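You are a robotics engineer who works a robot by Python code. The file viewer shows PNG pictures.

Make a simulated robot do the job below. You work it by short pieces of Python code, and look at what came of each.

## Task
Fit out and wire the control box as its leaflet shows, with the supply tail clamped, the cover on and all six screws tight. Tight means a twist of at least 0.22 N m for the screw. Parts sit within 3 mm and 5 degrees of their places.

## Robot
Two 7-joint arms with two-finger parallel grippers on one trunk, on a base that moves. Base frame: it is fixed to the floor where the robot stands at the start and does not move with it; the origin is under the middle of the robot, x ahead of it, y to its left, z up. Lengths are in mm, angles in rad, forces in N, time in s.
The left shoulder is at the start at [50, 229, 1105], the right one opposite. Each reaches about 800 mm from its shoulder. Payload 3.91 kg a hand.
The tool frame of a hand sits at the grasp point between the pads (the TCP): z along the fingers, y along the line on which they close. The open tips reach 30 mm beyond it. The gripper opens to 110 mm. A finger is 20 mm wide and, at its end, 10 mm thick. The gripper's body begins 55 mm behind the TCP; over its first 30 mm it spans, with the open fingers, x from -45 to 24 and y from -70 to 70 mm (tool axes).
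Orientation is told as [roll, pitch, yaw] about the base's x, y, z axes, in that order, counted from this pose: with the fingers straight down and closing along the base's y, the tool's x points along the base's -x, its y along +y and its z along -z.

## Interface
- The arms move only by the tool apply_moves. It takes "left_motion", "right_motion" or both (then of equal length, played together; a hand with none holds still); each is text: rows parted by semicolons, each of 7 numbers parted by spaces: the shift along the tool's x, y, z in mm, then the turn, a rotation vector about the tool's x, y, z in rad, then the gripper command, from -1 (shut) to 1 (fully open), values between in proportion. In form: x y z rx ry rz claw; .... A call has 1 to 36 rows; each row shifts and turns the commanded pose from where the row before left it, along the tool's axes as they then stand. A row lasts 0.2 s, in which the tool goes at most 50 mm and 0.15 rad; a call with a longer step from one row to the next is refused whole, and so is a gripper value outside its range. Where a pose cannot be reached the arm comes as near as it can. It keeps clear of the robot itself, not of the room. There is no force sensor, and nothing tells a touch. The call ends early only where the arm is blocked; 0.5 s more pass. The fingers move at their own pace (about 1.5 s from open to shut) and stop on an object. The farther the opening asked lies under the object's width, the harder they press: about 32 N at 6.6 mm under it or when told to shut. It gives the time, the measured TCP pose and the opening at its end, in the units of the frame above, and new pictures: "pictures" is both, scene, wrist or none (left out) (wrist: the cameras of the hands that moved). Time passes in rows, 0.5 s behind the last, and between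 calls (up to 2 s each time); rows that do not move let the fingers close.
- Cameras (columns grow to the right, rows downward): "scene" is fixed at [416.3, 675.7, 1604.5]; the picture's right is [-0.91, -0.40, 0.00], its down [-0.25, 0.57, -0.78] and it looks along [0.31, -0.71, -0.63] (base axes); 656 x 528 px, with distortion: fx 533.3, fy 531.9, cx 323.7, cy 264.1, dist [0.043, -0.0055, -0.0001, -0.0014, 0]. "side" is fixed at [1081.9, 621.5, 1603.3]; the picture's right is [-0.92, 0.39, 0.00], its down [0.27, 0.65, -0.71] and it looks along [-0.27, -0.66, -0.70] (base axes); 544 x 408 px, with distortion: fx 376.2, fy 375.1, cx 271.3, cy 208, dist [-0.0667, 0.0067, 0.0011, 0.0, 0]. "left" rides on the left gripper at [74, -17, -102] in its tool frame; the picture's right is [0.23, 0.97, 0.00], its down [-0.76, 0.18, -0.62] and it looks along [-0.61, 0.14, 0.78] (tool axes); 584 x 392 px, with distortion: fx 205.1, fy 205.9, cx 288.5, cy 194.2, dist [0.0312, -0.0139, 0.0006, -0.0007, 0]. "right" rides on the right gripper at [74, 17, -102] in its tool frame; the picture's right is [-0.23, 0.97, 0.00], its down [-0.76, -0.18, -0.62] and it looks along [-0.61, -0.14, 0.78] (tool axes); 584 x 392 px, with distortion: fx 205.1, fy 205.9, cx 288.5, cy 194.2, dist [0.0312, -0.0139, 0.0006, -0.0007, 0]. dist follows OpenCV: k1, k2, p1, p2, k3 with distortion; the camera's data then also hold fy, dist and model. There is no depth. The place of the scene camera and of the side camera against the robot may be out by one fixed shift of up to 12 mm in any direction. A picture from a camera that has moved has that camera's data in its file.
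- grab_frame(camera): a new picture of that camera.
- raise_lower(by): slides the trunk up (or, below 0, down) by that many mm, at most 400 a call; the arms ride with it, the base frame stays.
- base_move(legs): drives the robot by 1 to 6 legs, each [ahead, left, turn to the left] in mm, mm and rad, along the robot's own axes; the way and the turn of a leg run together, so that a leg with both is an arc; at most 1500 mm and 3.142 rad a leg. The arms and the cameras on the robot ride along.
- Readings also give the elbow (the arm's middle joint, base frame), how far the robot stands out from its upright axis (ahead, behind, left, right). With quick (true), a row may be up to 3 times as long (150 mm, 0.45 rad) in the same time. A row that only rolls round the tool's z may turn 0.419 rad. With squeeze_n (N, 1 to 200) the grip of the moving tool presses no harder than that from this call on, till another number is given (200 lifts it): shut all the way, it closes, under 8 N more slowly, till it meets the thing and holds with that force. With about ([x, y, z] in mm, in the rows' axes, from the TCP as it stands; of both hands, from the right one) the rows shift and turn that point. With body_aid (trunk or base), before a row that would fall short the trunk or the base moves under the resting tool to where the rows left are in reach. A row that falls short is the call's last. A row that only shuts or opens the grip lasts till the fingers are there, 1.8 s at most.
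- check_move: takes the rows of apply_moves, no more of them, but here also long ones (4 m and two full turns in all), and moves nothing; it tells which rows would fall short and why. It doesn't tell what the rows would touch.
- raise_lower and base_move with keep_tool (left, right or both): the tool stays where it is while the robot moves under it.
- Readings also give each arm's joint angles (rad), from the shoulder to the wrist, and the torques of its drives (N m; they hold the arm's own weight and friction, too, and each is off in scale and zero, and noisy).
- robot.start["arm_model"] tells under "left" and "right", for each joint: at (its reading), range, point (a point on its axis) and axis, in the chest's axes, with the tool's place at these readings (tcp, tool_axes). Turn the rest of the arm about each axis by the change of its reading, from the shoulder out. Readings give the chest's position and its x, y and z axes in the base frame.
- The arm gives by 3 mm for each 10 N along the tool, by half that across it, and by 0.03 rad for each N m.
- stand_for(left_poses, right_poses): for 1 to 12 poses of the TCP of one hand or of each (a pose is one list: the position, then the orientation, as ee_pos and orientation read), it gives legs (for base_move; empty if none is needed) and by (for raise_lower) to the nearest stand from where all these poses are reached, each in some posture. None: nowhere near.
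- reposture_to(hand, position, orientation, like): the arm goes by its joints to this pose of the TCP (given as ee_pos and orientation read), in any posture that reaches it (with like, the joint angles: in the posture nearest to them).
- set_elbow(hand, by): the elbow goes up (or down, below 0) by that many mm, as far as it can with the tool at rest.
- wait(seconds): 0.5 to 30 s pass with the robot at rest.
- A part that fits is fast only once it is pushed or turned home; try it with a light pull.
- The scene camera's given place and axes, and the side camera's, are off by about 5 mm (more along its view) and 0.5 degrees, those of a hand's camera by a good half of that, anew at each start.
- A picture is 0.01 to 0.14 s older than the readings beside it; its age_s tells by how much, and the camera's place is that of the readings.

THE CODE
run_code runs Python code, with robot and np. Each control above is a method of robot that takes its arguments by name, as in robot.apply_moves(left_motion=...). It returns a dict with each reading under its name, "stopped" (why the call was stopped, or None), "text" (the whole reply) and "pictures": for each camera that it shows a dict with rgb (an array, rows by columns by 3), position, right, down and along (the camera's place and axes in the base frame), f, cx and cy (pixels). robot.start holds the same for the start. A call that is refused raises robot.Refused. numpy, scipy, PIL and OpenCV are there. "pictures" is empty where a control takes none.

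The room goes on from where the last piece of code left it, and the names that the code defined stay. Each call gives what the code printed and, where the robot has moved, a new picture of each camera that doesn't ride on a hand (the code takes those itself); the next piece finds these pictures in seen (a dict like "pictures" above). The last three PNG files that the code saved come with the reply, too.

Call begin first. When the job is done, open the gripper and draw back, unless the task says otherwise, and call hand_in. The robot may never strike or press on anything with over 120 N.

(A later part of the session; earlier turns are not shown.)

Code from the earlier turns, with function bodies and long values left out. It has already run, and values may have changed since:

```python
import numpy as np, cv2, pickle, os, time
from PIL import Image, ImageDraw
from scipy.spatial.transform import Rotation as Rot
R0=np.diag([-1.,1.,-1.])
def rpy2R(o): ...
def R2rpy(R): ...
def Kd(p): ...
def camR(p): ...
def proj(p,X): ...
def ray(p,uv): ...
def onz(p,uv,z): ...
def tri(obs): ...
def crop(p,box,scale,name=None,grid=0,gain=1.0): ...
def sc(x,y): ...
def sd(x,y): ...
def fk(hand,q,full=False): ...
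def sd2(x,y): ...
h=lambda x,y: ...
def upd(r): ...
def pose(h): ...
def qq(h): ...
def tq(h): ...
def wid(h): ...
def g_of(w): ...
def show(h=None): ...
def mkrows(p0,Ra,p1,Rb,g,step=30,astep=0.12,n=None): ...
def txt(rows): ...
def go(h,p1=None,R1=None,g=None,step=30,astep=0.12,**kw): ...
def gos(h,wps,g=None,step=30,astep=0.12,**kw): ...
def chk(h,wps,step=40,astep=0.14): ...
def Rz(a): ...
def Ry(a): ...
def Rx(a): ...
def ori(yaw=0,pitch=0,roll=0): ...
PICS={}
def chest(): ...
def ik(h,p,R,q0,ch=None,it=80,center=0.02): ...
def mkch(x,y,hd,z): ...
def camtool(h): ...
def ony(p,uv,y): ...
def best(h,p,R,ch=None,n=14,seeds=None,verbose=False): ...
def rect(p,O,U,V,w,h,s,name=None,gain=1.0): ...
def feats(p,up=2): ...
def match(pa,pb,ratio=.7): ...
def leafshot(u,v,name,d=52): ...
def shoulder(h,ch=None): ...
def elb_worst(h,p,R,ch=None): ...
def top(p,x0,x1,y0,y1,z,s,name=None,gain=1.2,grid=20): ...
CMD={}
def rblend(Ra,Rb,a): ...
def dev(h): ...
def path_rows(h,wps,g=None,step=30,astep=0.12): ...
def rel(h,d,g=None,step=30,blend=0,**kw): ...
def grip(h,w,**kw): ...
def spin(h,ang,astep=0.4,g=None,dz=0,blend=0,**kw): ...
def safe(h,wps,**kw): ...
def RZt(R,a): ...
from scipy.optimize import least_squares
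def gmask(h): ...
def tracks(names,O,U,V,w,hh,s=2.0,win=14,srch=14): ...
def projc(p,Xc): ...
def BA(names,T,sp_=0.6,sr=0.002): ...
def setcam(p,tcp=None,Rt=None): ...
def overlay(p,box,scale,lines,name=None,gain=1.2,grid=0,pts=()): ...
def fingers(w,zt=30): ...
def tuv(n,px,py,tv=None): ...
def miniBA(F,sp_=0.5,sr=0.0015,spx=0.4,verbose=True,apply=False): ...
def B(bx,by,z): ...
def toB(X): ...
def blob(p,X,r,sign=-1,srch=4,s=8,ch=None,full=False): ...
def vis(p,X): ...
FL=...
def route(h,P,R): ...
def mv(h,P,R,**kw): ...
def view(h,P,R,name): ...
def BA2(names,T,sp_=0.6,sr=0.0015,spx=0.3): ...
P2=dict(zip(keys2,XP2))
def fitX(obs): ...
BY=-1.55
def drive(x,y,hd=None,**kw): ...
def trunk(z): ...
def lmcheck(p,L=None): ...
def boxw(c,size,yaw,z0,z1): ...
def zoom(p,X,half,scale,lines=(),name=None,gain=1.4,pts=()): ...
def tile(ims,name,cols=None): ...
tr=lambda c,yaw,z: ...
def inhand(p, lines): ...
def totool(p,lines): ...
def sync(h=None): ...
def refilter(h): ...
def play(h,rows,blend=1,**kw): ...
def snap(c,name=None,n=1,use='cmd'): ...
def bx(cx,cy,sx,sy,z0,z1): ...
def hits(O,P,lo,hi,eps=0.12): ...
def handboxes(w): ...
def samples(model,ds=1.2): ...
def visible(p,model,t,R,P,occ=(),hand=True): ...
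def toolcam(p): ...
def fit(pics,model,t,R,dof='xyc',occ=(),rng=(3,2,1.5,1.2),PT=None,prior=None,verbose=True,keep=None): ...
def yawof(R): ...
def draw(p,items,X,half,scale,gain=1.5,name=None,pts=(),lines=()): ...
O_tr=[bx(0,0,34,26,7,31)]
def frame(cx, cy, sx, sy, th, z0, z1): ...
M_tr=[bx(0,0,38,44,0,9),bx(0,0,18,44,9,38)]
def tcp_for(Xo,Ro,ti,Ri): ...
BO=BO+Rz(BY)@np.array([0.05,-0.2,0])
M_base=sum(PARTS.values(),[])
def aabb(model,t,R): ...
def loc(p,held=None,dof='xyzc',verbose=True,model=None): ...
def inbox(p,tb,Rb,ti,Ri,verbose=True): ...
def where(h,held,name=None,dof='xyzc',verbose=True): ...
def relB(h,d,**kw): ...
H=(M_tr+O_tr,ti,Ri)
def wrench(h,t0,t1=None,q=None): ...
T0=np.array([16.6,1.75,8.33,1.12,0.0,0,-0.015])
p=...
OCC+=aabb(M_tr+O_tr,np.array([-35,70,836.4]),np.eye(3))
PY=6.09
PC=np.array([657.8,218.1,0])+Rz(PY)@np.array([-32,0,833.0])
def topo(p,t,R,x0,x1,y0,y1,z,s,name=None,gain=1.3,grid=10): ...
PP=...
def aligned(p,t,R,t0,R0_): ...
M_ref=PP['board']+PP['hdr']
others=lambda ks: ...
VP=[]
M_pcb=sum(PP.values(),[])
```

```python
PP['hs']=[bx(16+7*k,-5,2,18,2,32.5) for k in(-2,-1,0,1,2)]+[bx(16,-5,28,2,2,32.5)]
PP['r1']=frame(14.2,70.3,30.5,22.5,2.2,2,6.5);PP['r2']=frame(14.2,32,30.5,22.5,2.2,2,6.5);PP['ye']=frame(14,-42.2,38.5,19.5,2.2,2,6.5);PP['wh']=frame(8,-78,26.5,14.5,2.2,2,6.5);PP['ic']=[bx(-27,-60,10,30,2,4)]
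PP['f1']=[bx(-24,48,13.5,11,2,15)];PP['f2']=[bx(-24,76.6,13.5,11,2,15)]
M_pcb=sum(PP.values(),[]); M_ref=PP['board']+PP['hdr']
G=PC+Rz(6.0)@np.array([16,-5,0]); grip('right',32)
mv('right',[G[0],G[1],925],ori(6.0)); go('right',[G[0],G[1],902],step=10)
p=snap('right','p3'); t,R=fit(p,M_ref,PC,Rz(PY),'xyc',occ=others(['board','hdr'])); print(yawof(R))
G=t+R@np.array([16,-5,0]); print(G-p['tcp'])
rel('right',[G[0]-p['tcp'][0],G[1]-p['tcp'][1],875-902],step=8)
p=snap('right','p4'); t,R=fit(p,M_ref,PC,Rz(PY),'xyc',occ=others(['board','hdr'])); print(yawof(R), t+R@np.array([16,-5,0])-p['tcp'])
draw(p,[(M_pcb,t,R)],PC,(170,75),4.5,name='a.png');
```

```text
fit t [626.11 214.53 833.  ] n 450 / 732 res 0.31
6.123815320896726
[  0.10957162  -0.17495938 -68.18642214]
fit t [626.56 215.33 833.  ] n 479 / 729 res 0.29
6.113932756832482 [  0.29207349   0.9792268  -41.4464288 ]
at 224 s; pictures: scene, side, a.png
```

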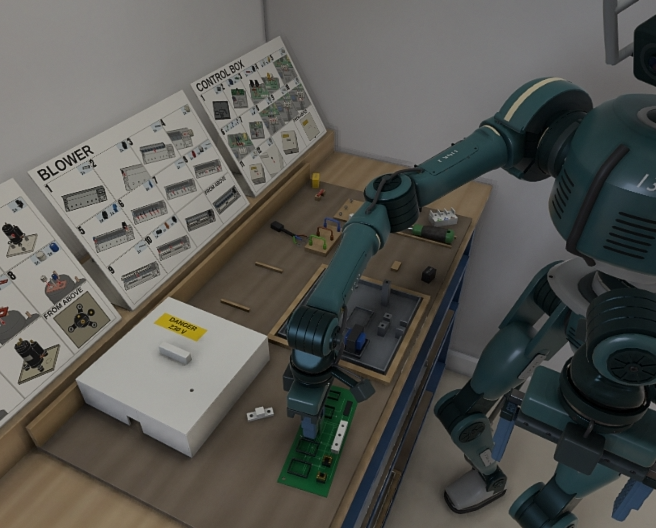

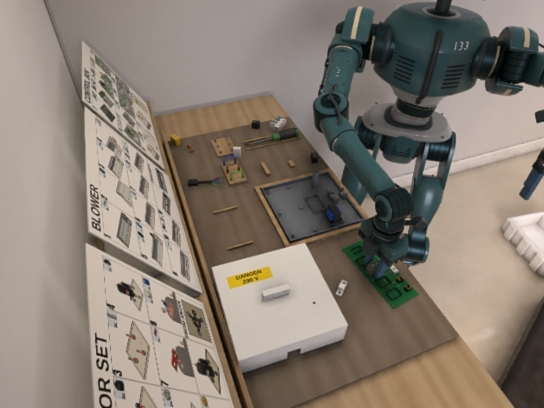

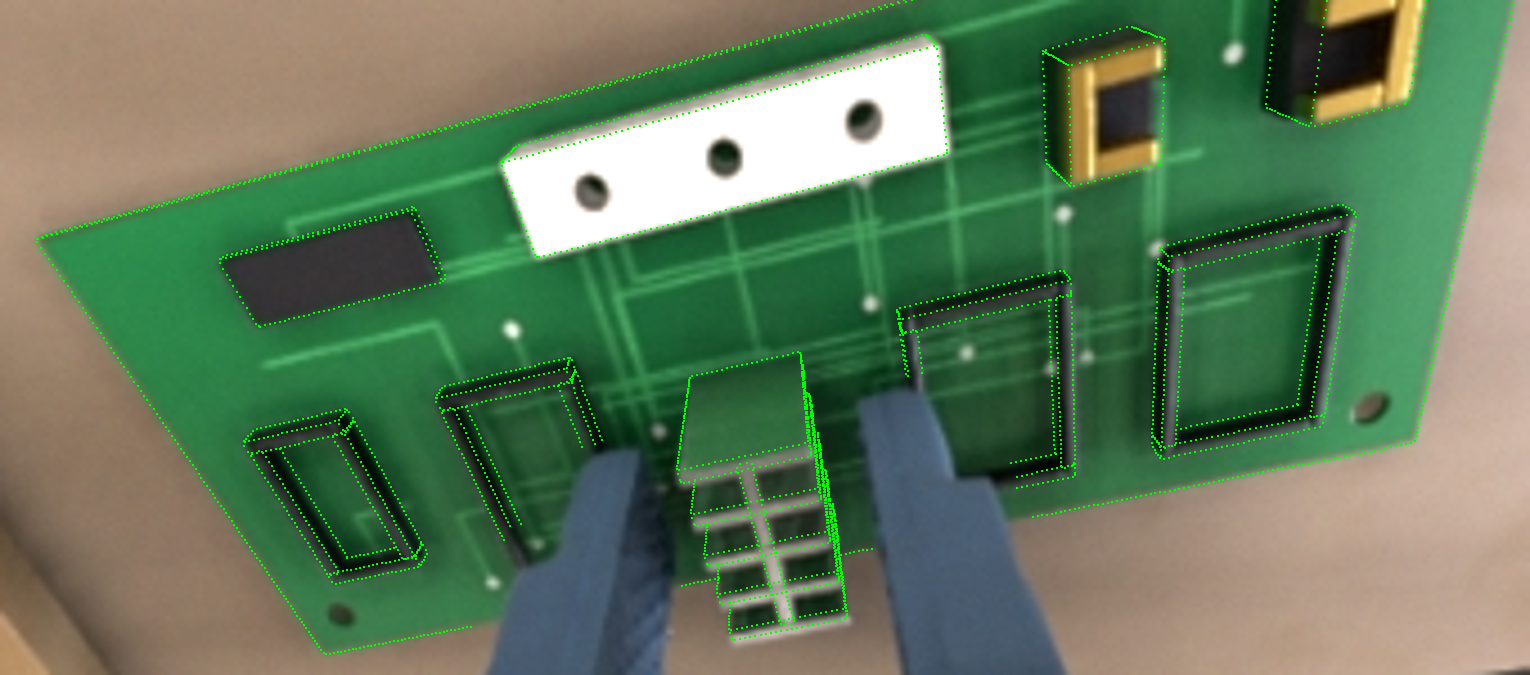

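```python
PD={}
for k in ['h1','h2','h3','cL','cR','d1','d2','d3','d4','d5','d6','d7']:
    X=Rz(PY).T@(P2[k]-PC); X[2]={'h':11.7,'c':1.2,'d':2.1}[k[0]]; PD[k]=(X,)+FL[k][1:]
print({k:v[0].round(1).tolist() for k,v in PD.items()})
def blobo(p,t,R,X,r,sign=-1,srch=3,ch=None):
    q=dict(p); q['position']=R.T@(p['position']-t); M=R.T@camR(p); q['right'],q['down'],q['along']=M.T
    return blob(q,X,r,sign,srch,ch=ch,full=True)
def pnp(p,D,t,R,sig=(2,2,1,.5,.5,2),occ=(),verbose=True,srch=3):
    """refine object pose (t,R) from round marks D={k:(X,r,sign,ch)}; sig: prior sd in mm, degrees"""
    t=np.array(t,float); t0,Ra=t.copy(),R.copy(); c=np.mean([v[0] for v in D.values()],0); x=np.zeros(6)
    def pose_(x):
        Rn=Ra@Rot.from_rotvec(np.radians(x[3:])).as_matrix(); return t0+Ra@(c+x[:3])-Rn@c,Rn
    for rep in range(2):
        t,R=pose_(x); ob={}
        for k,(X,r,sg,ch) in D.items():
            ring=X+np.array([[0,0,0],[1,0,0],[-1,0,0],[0,1,0],[0,-1,0]])*(r+.7)+[0,0,.3]
            if not visible(p,[],t,R,ring,occ).all(): continue
            o=blobo(p,t,R,X,r,sg,srch if rep==0 else 1.5,ch)
            if o is not None and o[2]>1.5: ob[k]=o[0]
        if not ob: print('no marks'); return t0,Ra
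        Xs=np.array([D[k][0] for k in ob]); U=np.array(list(ob.values()))
        def f(x):
            t,R=pose_(x); e=(proj(p,Xs@R.T+t)-U)/.3; e=e/np.sqrt(np.sqrt(1+(e**2).sum(1)/6))[:,None]
            return np.r_[e.ravel(),x/np.array(sig)]
        x=least_squares(f,x).x
    t,R=pose_(x); e=proj(p,Xs@R.T+t)-U
    if verbose: print('pnp',len(ob),'marks, shift',x.round(2),'max res',np.abs(e).max().round(2),[k for k,v in zip(ob,e) if np.abs(v).max()>.8])
    return t,R
rel('right',[0.2,1.0,0]); grip('right',0); show('right')
p=snap('right','p5'); t,R=pnp(p,PD,t,R,occ=M_pcb); print(t,yawof(R))
rel('right',[0,0,60],step=10,blend=1); p=snap('right','p6'); pt=toolcam(p)
p5=PICS['p5']; ti,Ri=pnp(pt,PD,p5['Rt'].T@(t-p5['tcp']),p5['Rt'].T@R,occ=M_pcb,sig=(2,2,1,1,1,2)); print(ti,np.degrees(Rot.from_matrix(R0@Ri).as_rotvec()))
draw(pt,[(M_pcb,ti,Ri)],ti,(170,75),4.5,name='a.png',pts=[ti+Ri@v[0] for v in PD.values()]);
```

```text
{'h1': [-29.8, 18.3, 11.7], 'h2': [-29.8, 0.3, 11.7], 'h3': [-29.9, -17.6, 11.7], 'cL': [32.0, 91.8, 1.2], 'cR': [32.0, -91.7, 1.2], 'd1': [7.3, 29.4, 2.1], 'd2': [-12.4, -38.3, 2.1], 'd3': [31.2, -60.5, 2.1], 'd4': [8.9, -21.3, 2.1], 'd5': [31.8, 15.0, 2.1], 'd6': [-3.7, 16.0, 2.1], 'd7': [-9.8, 44.5, 2.1]}
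right [643.6, 212.5, 873.5] [-0.001, 0.002, 0.106] w 17.5 q [1.32, 0.03, -1.48, 0.73, -1.8, 1.44, -1.66] elb [626.0, -85.5, 1107.0]
pnp 8 marks, shift [-0.98  0.28  0.54  0.01 -0.45  0.11] max res 0.36 []
[625.58726048 215.5067851  833.52678673] 6.225767612737417
pnp 8 marks, shift [0.02 0.01 0.11 0.06 0.05 0.04] max res 0.17 []
[16.8511035   5.05549046 40.78866894] [ 0.10363705 -0.43387756  0.24775845]
at 227 s; pictures: scene, side, a.png
```

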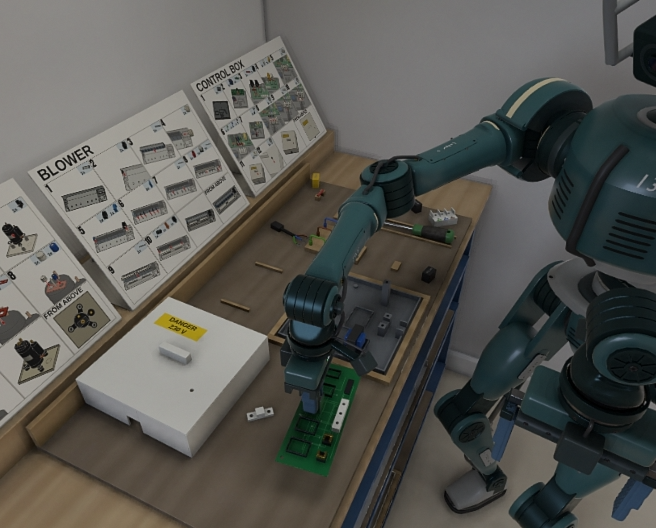

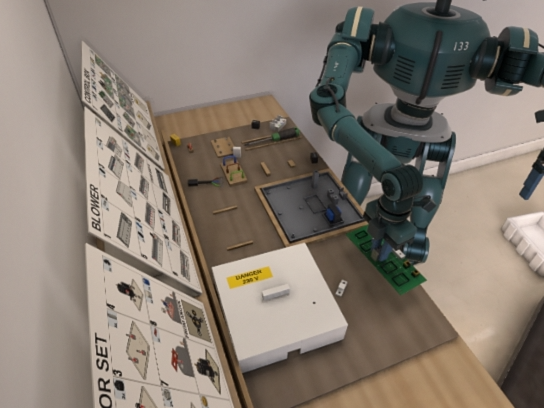

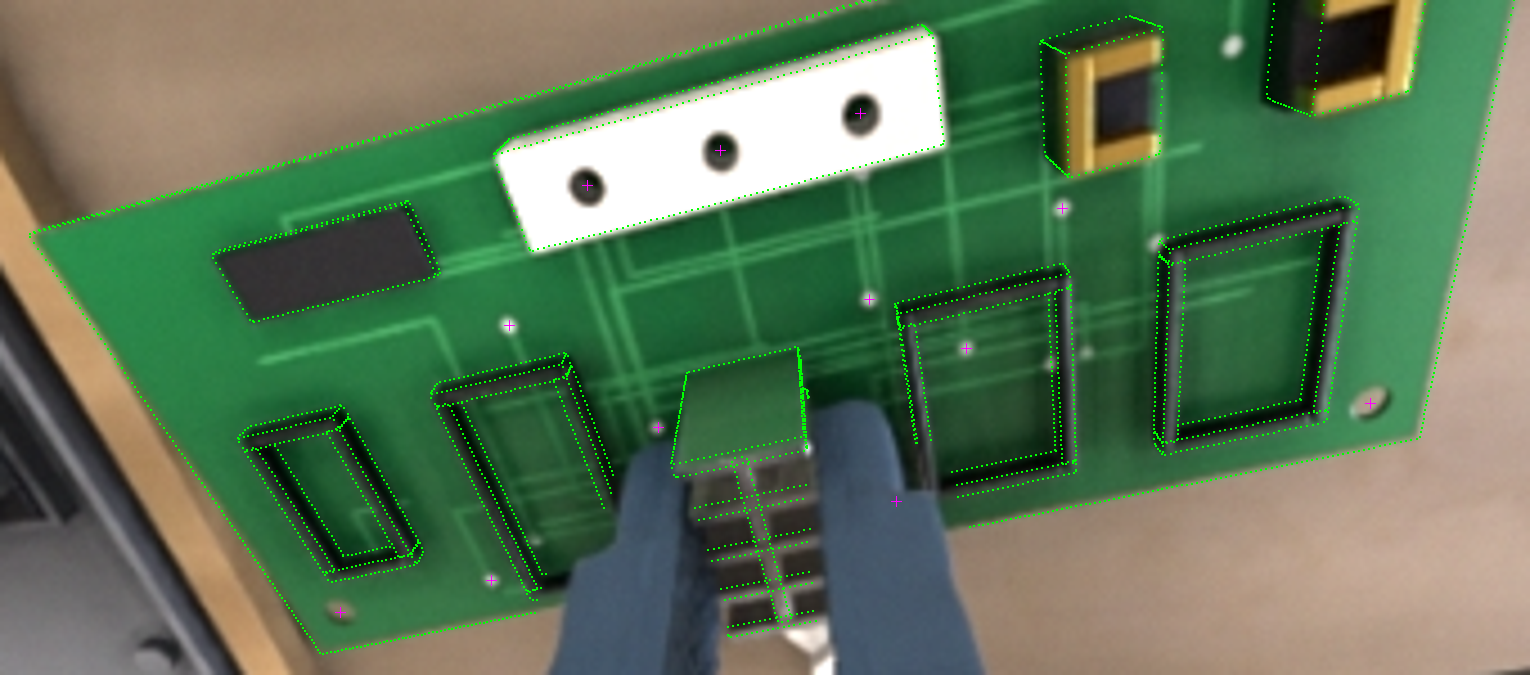

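```python
Ri=rblend(R0.T@Rz(0.25),Ri,0.5); H=(M_pcb,ti,Ri)
PT=np.array([63.35,0.2,841.6])
P,R=tcp_for(B(PT[0],PT[1],930),Rz(BY),ti,Ri)
rel('right',[0,0,38],blend=1); mv('right',P,R,step=20)
p,X,Rr=where('right',H,'p7')
go('right',P-[0,0,70],R,step=10); p,X,Rr=where('right',H,'p8')
draw(p,[(M_base,*p['box'])],B(60,0,850),(200,90),4,name='a.png',pts=[p['box'][0]+p['box'][1]@np.array([95.35,s*92,851]) for s in(1,-1)]);
```

```text
part [ 61.65   0.44 930.07] yaw 0.26 | true-cmd [-1.57  0.37  0.02] true-meas [-0.56  0.6  -0.52] w 17.2
part [ 62.33   0.43 859.42] yaw 0.07 | true-cmd [-0.81  0.2  -0.5 ] true-meas [ 1.47 -0.6   0.34] w 17.2
at 233 s; pictures: scene, side, a.png
```

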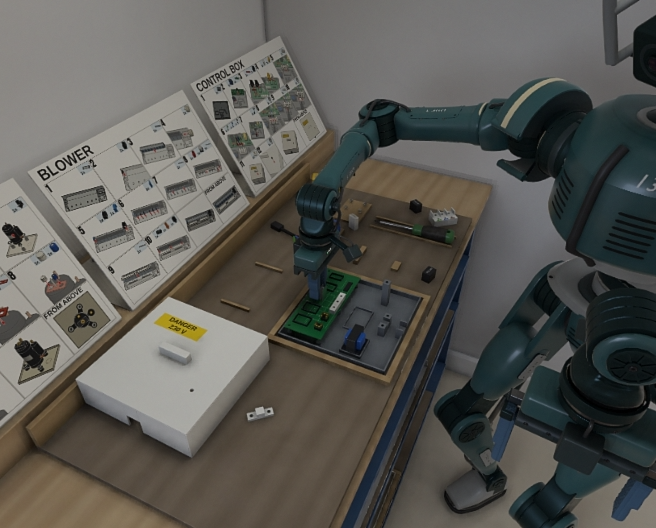

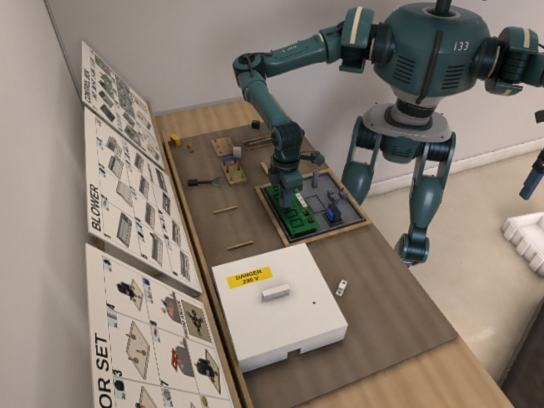

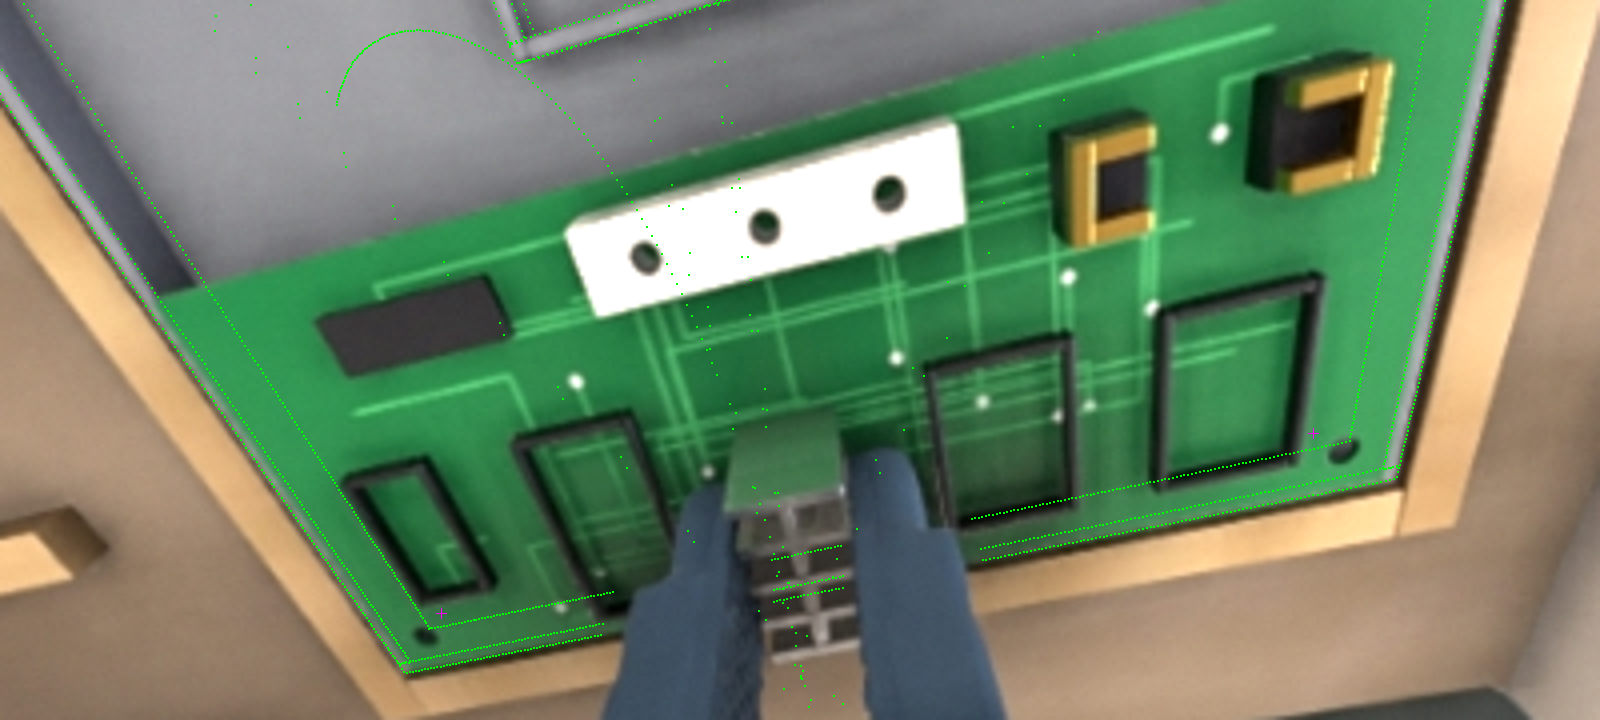

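```python
_vis0=visible
def visible(p,model,t,R,P,occ=(),hand=True):
    ok=_vis0(p,model,t,R,P,occ,hand); Xc=(P@R.T+t-p['position'])@camR(p)
    return ok&(np.hypot(Xc[:,0],Xc[:,1])<1.85*Xc[:,2])
def align(h,H,target,tol=0.3,n=3,dof='xyzc',yaw=None,verbose=True):
    for i in range(n+1):
        p,X,R=where(h,H,dof=dof,verbose=verbose); d=np.array(target,float)-X
        ey=0 if yaw is None else (yaw-yawof(R)+180)%360-180
        if (np.abs(d[:2]).max()<tol and abs(d[2])<1 and abs(ey)<.3) or i==n: break
        if i: d*=.8
        P,Rc=CMD[h]; go(h,P+Rz(BY)@d,Rz(ey)@Rc if abs(ey)>.15 else Rc,step=4,blend=0)
    return p,X,R
pt=toolcam(snap('right')); ti2,Ri2=pnp(pt,PD,ti,Ri,occ=M_pcb,sig=(2,2,1,.3,.3,2)); print(ti2-ti)
ti,Ri=ti2,Ri2; H=(M_pcb,ti,Ri)
p,X,Rr=align('right',H,[PT[0],PT[1],853.5],yaw=0)
tb,Rb=p['box']
tile([zoom(p,tb+Rb@np.array([95.35,s*92,851]),25,12,[],gain=2,pts=[tb+Rb@np.array([95.35,s*92,851])]) for s in(-1,1)],'a.png')
```

```text
pnp 8 marks, shift [-0.04  0.01  0.06 -0.   -0.05 -0.05] max res 0.15 []
[ 0.03939441  0.00824053 -0.06175736]
part [ 62.29   0.47 859.43] yaw 0.08 | true-cmd [-0.8   0.26 -0.55] true-meas [ 1.48 -0.54  0.29] w 17.2
part [ 63.49  -0.01 854.03] yaw 0.16 | true-cmd [-0.66  0.07 -0.02] true-meas [ 0.17  0.56 -0.21] w 17.2
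at 234 s; pictures: scene, side, a.png
```

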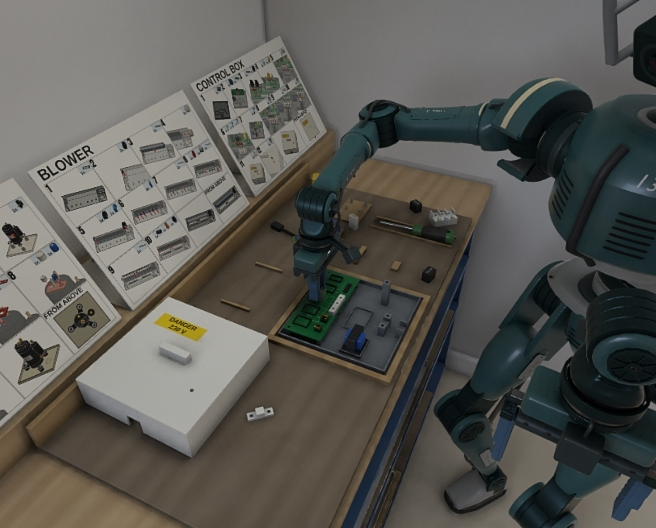

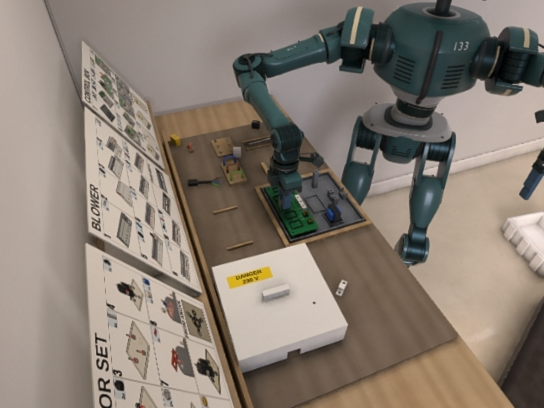

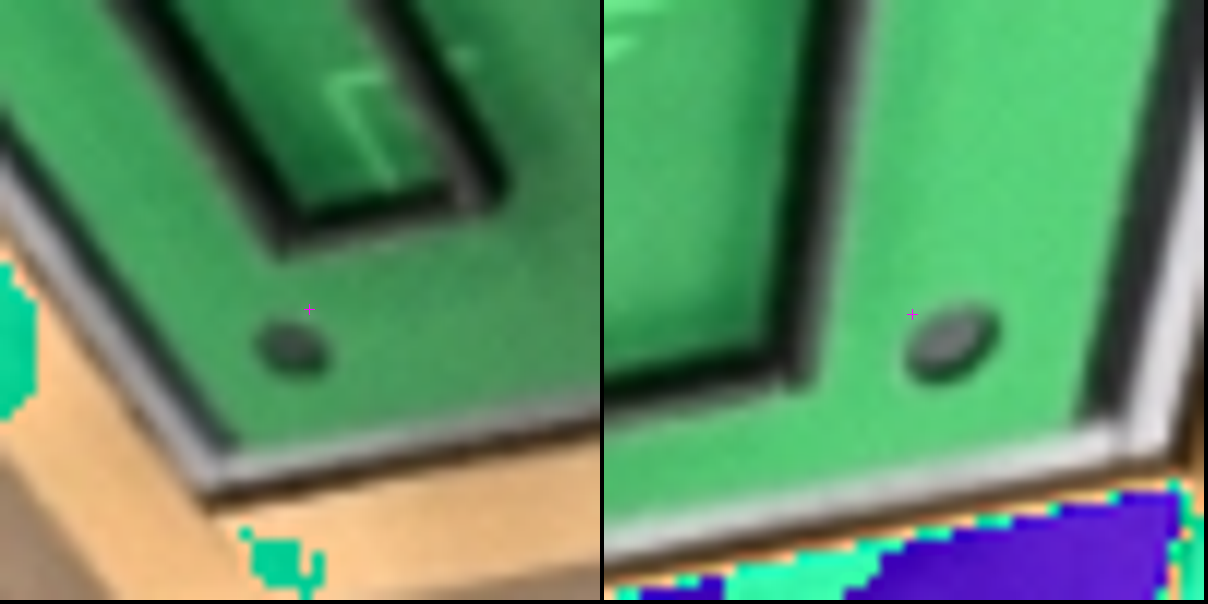

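```python
_crop=crop
def crop(p,box,scale,name=None,grid=0,gain=1.0): return _crop(p,box,scale,name,grid,float(gain))
def steps(h,H,dzs,T0,maxlag=None,dof='xyzc'):
    out=None
    for dz in dzs:
        rel(h,[0,0,dz],step=2); p,X,R=where(h,H,dof=dof,verbose=False); F,M=wrench(h,T0); lag=(p['true']-p['cmd'][0])
        print('dz',dz,'part',X.round(2),'yaw %.2f'%yawof(R),'lag',lag.round(2),'F',F.round(1),'M',M.round(2),'w',wid(h),'measz',(p['meas'][0]-p['cmd'][0])[2].round(1))
        if maxlag is not None and lag[2]>maxlag: break
    return p,X,R
T0=tq('right')
p,X,Rr=steps('right',H,[-2.5,-2.5,-2.5,-2.5,-2],T0,1.5)
tb,Rb=p['box']
tile([zoom(p,tb+Rb@np.array([95.35,s*92,847]),25,12,[],gain=1.7,pts=[tb+Rb@np.array([95.35,s*92,851])]) for s in(-1,1)],'a.png')
```

```text
dz -2.5 part [ 62.74   0.48 850.98] yaw 0.16 lag [-1.36  0.55 -0.59] F [ 0.4 -0.9 -0.9] M [0.19 0.1  0.02] w 17.2 measz -1.9
dz -2.5 part [ 63.26   0.2  848.61] yaw 0.10 lag [-0.89  0.26 -0.44] F [ 0.4 -0.8 -0.2] M [ 0.15 -0.04 -0.  ] w 17.2 measz -0.3
dz -2.5 part [ 63.3    0.21 846.49] yaw 0.10 lag [-0.85  0.27 -0.06] F [ 0.1  0.1 -0.3] M [-0.04 -0.06 -0.03] w 17.2 measz -0.1
dz -2.5 part [ 62.83   0.06 843.69] yaw 0.16 lag [-1.32  0.16 -0.36] F [-0.2 -0.9  0.9] M [0.25 0.01 0.01] w 17.2 measz -0.5
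dz -2 part [ 62.84  -0.29 843.07] yaw 0.07 lag [-1.34 -0.19  1.02] F [ 0.6  2.5 -2. ] M [ 0.28 -0.01 -0.27] w 17.2 measz 1.3
at 237 s; pictures: scene, side, a.png
```

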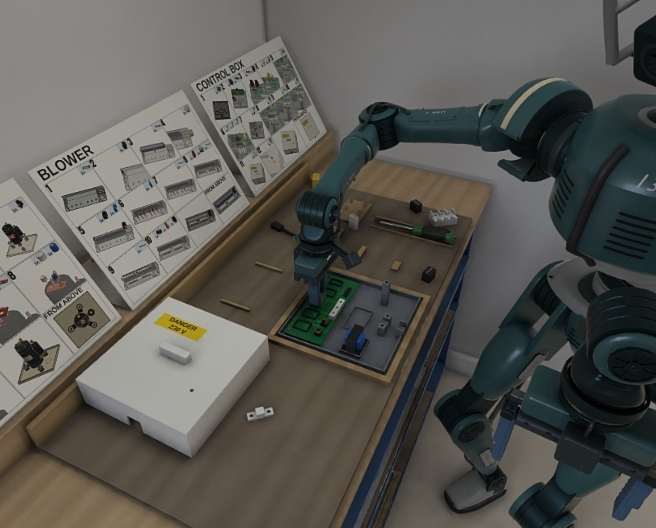

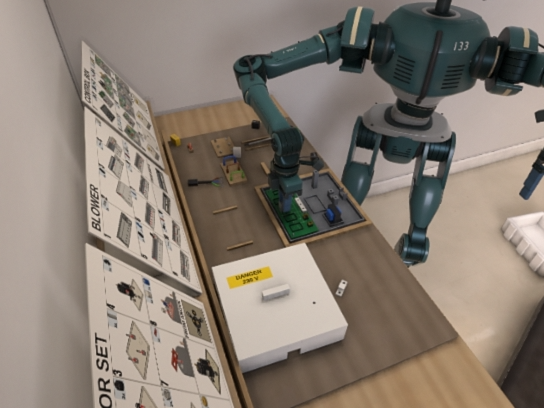

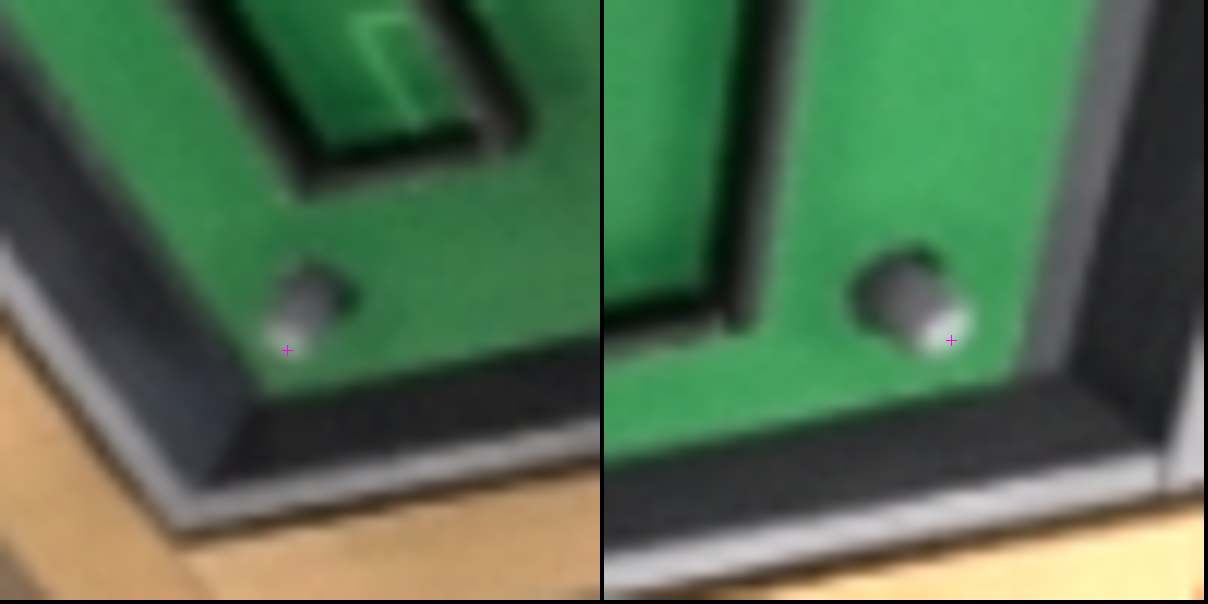

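```python
p,X,Rr=steps('right',H,[-2,-2,-2],T0)
pt=toolcam(p); pnp(pt,PD,ti,Ri,occ=M_pcb,sig=(2,2,1,1,1,2))
p,X,Rr=steps('right',H,[6,1.5,1.5],T0)
pt=toolcam(p); pnp(pt,PD,ti,Ri,occ=M_pcb,sig=(2,2,1,1,1,2))
tb,Rb=p['box']
tile([zoom(p,tb+Rb@np.array([95.35,s*92,847]),25,12,[],gain=1.7,pts=[tb+Rb@np.array([95.35,s*92,851])]) for s in(-1,1)],'a.png')
```

```text
dz -2 part [ 62.84  -0.32 843.06] yaw 0.06 lag [-1.34 -0.24  3.01] F [-1.3  0.8 -7.3] M [ 0.13 -0.22 -0.32] w 17.2 measz 3.3
dz -2 part [ 62.84  -0.31 843.06] yaw 0.05 lag [-1.34 -0.23  5.01] F [ -1.4   5.4 -13.5] M [-0.23 -0.24 -0.34] w 17.2 measz 5.3
dz -2 part [ 62.84  -0.3  843.05] yaw 0.05 lag [-1.33 -0.23  7.01] F [ -1.1   1.4 -15.5] M [ 0.39 -0.28 -0.26] w 17.2 measz 7.3
pnp 8 marks, shift [ 0.03  0.01 -0.02  0.09 -0.15  0.02] max res 0.16 []
dz 6 part [ 63.5    0.38 842.11] yaw 0.12 lag [-0.65  0.46  0.07] F [-1.9  3.8 -1.9] M [-0.37 -0.32 -0.42] w 17.2 measz 1.3
dz 1.5 part [ 62.84  -0.31 843.05] yaw 0.04 lag [-1.33 -0.24 -0.49] F [-3.4 -0.5  1.2] M [ 0.16  0.   -0.37] w 17.2 measz -0.2
dz 1.5 part [ 62.84  -0.3  843.05] yaw 0.03 lag [-1.36 -0.24 -1.98] F [-0.7 -0.9  5.9] M [ 0.16 -0.12 -0.31] w 17.2 measz -1.6
pnp 8 marks, shift [ 0.03  0.01 -0.03  0.07 -0.15  0.04] max res 0.17 []
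at 240 s; pictures: scene, side, a.png
```

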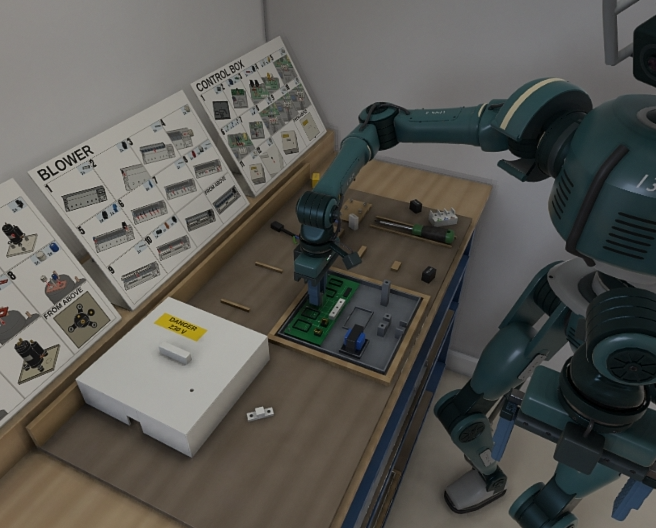

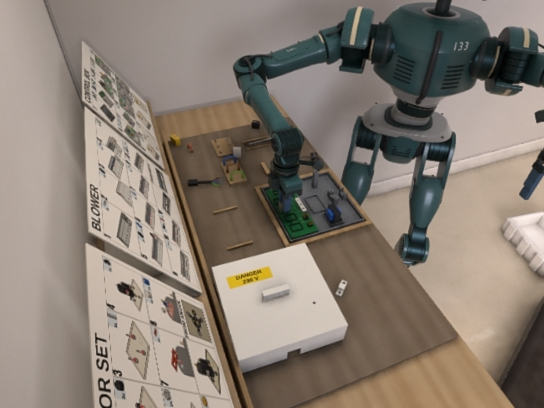

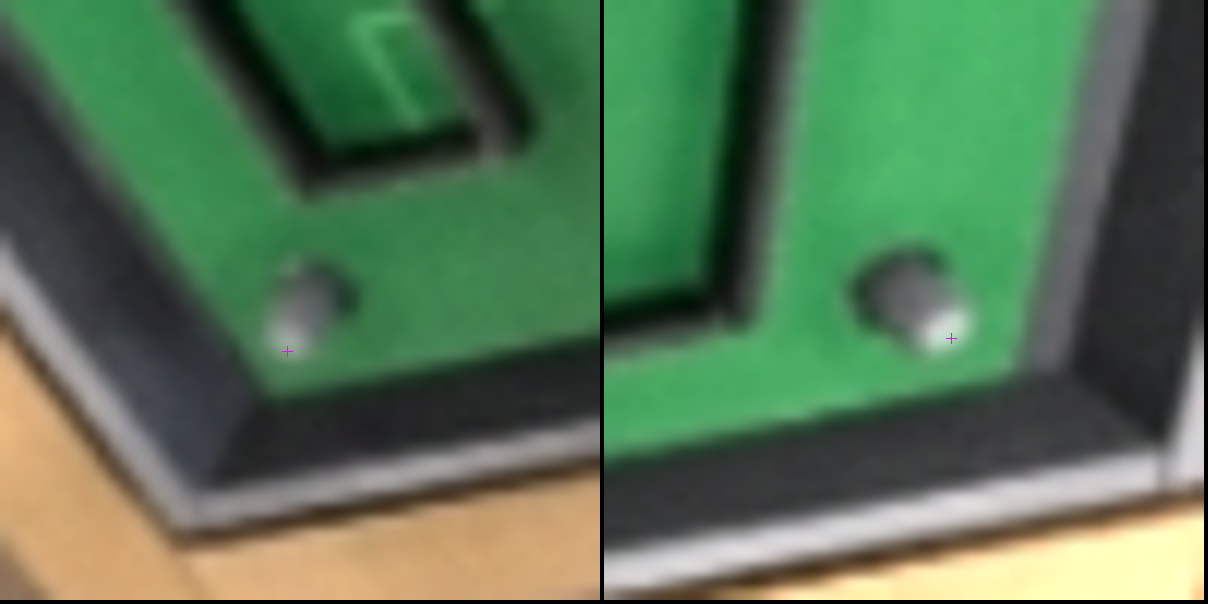

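```python
rel('right',[0,0,-2]); grip('right',28); rel('right',[0,0,50],step=12,blend=1); grip('right',90)
PB=np.array([63.2,0,842.6])
view('right',B(110,20,935),ori(BY),'q1'); view('right',B(60,-10,935),ori(BY-90),'q2'); view('right',B(20,20,935),ori(BY-180),'q3')
OCC+=aabb(M_pcb,PB,np.eye(3))
VQ=[]
for n in['q1','q2','q3']:
    p=PICS[n]; tb,Rb=loc(p); t,R=pnp(p,PD,B(*PB),Rz(BY),occ=M_pcb,sig=(2,2,1,.2,.2,1)); print('pcb in box',(Rb.T@(t-tb)).round(2),yawof(Rb.T@R))
    VQ.append(aligned(p,t,R,B(*PB),Rz(BY)))
tile([topo(q,B(*PB),Rz(BY),-45,45,-105,105,6.5,7) for q in VQ[:2]],'a.png',1); topo(VQ[2],B(*PB),Rz(BY),-45,45,-105,105,6.5,7,'b.png')
tile([topo(q,B(*PB),Rz(BY),-40,-10,35,90,15,14,grid=5) for q in VQ],'c.png',2)
```

```text
right [789.0, -37.8, 935.5] [-0.001, 0.004, -0.03] w 90.2 q [1.26, 0.96, -1.32, 1.6, -1.74, 1.57, -1.61] elb [746.4, -335.3, 1130.7]
right [737.7, -62.3, 934.5] [0.002, 0.001, -1.605] w 90.2 q [1.19, 1.05, -1.28, 1.86, -1.76, 1.58, 0.12] elb [746.3, -362.0, 1124.4]
right [698.9, -33.6, 935.1] [0.0, 0.003, 3.11] w 90.2 q [1.13, 0.92, -1.2, 1.88, -1.82, 1.66, 1.81] elb [742.3, -327.7, 1106.0]
box seen off by [0.38 0.37 1.58] turn [0.   0.   0.06]
pnp 9 marks, shift [ 0.7   0.9  -0.02 -0.02  0.    0.08] max res 0.28 []
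pcb in box [ 63.53   0.45 841.  ] 0.011362450454810073
box seen off by [-0.06  1.53  0.25] turn [ 0.    0.   -0.64]
pnp 9 marks, shift [-0.71  0.47  0.77 -0.01 -0.01 -0.58] max res 0.1 []
pcb in box [ 62.61  -0.33 843.11] 0.06245193156229987
box seen off by [-0.48 -1.05  0.66] turn [ 0.    0.   -0.02]
pnp 9 marks, shift [-0.87 -1.39  0.55  0.01  0.    0.09] max res 0.15 []
pcb in box [ 62.78  -0.31 842.49] 0.1063658764315633
at 251 s; pictures: scene, side, a.png, b.png, c.png
```

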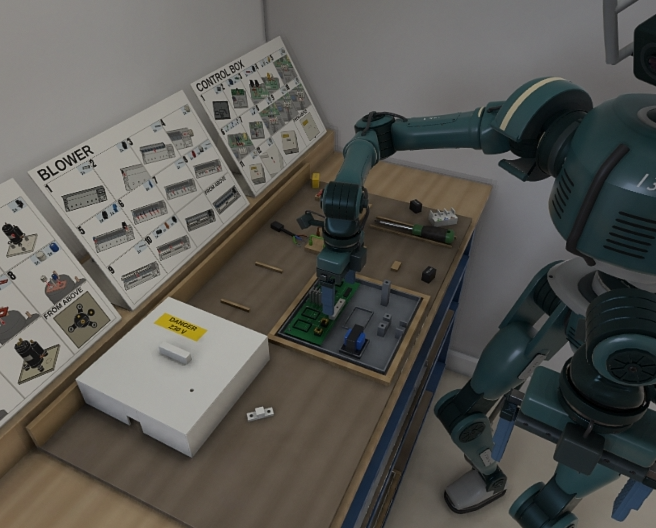

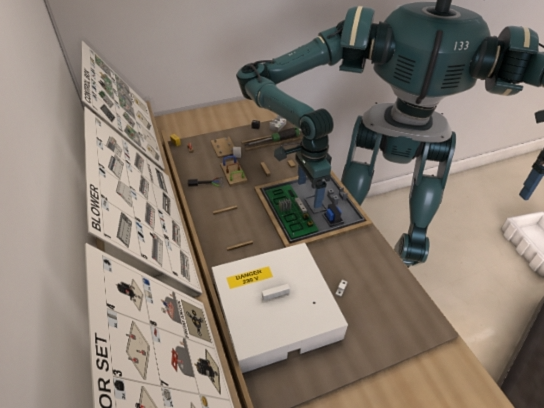

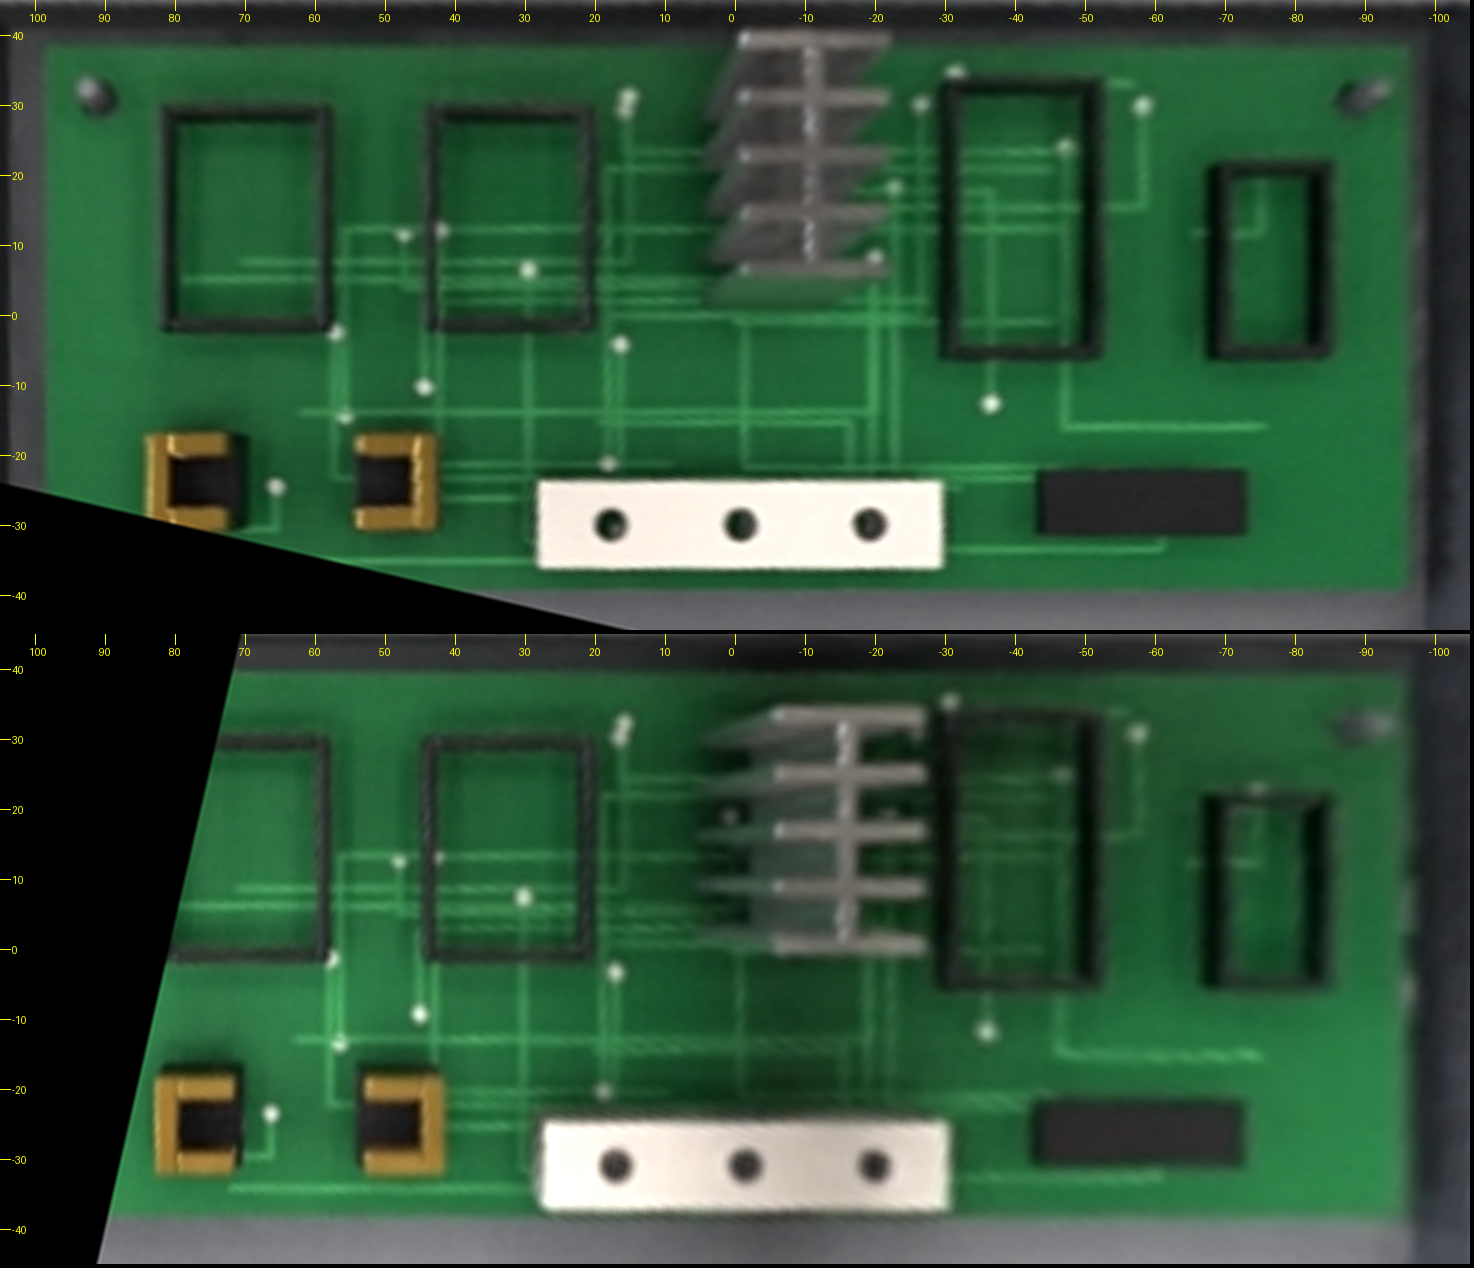

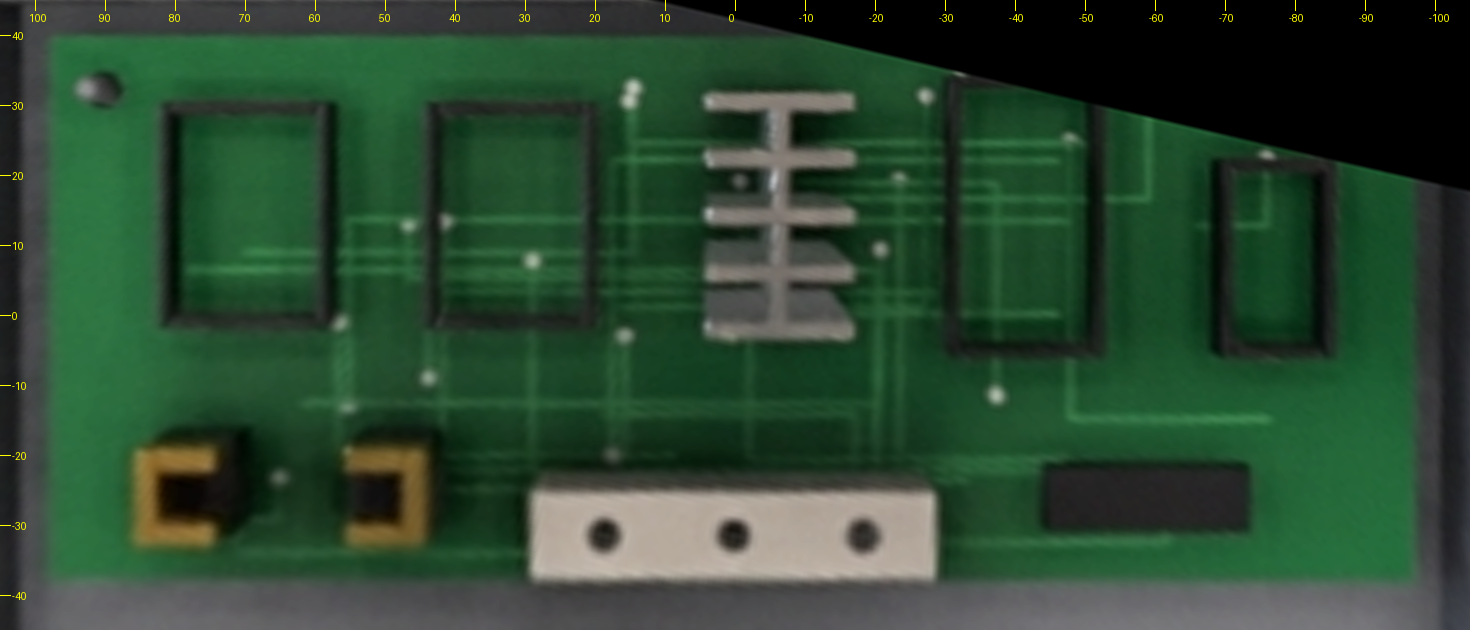

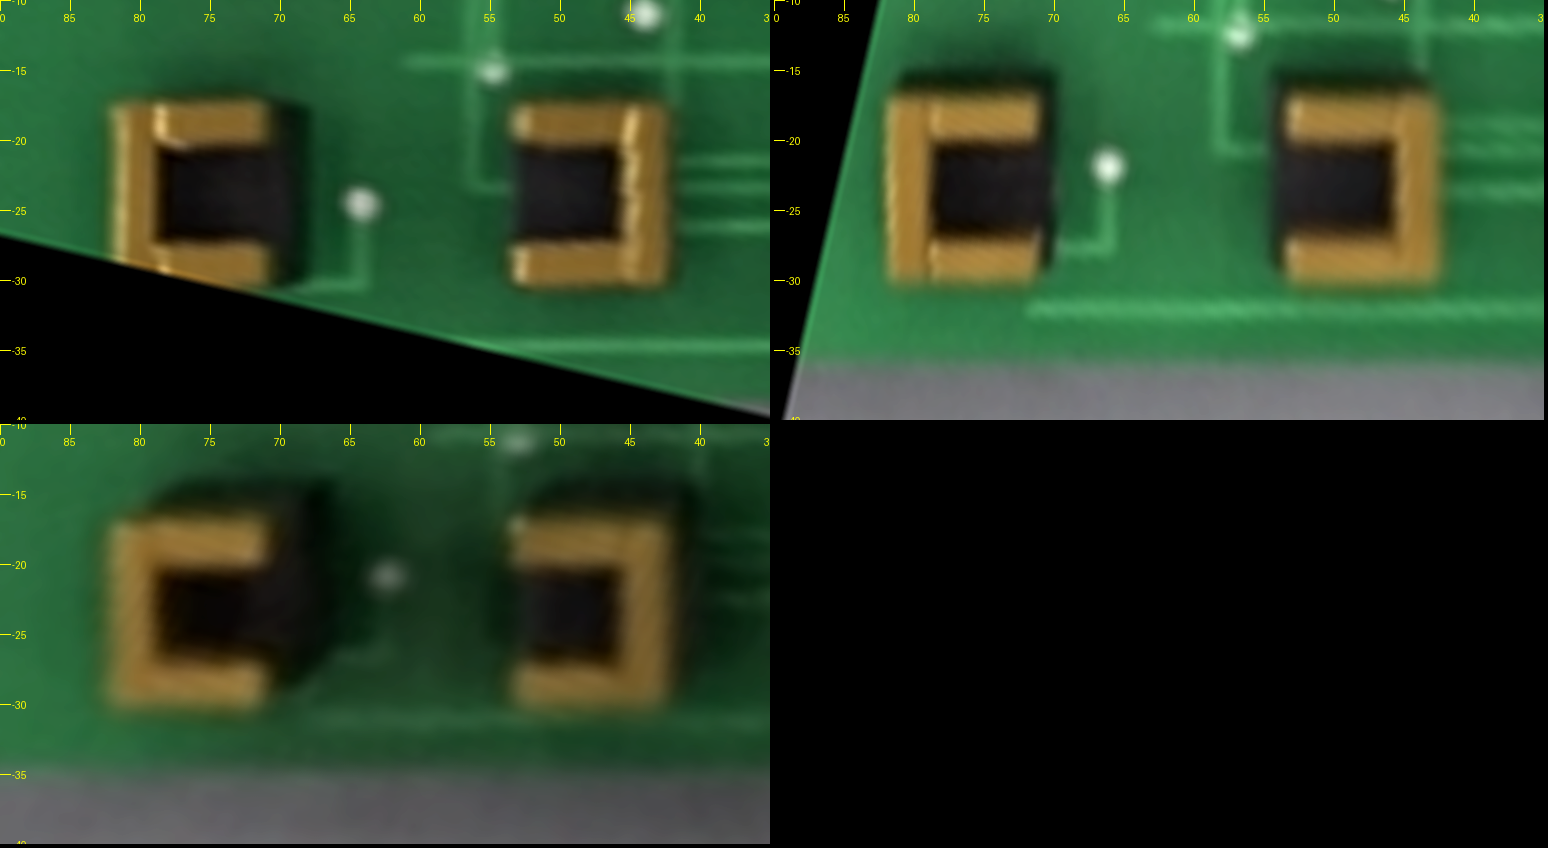

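```python
PB=np.array([63.0,0,842.5])
mv('right',[850,-300,980],ori(-60))
view('right',[945,-460,905],ori(0),'f1')
view('right',[960,-455,905],ori(0,25),'f2')
view('right',[930,-470,905],ori(-90),'f3')
view('right',[920,-410,905],ori(-90),'f4')
tile([zoom(PICS[n],[932,-460,845],(40,30),10,gain=1.8) for n in['f1','f2','f3','f4']],'a.png',2)
tile([top(PICS[n],910,950,-490,-430,846,13,None,1.8,5) for n in['f1','f2','f3','f4']],'b.png',2)
```

```text
right [943.5, -459.1, 906.3] [0.003, 0.002, 0.002] w 90.2 q [0.99, 1.7, -1.42, 1.19, -1.33, 1.21, -2.82] elb [671.3, -531.7, 1201.0]
right [959.5, -456.2, 905.3] [-0.001, -0.434, -0.006] w 90.2 q [0.98, 1.86, -1.55, 1.52, -1.68, 0.68, -2.44] elb [637.0, -561.2, 1227.4]
right [927.8, -470.8, 905.8] [0.005, 0.003, -1.572] w 90.2 q [0.96, 1.77, -1.44, 1.27, -1.3, 1.16, -1.24] elb [658.0, -542.8, 1210.6]
right [920.0, -410.2, 905.3] [0.003, -0.001, -1.571] w 90.2 q [0.96, 1.73, -1.36, 1.4, -1.41, 1.19, -1.03] elb [664.8, -536.7, 1204.3]
at 264 s; pictures: scene, side, a.png, b.png
```

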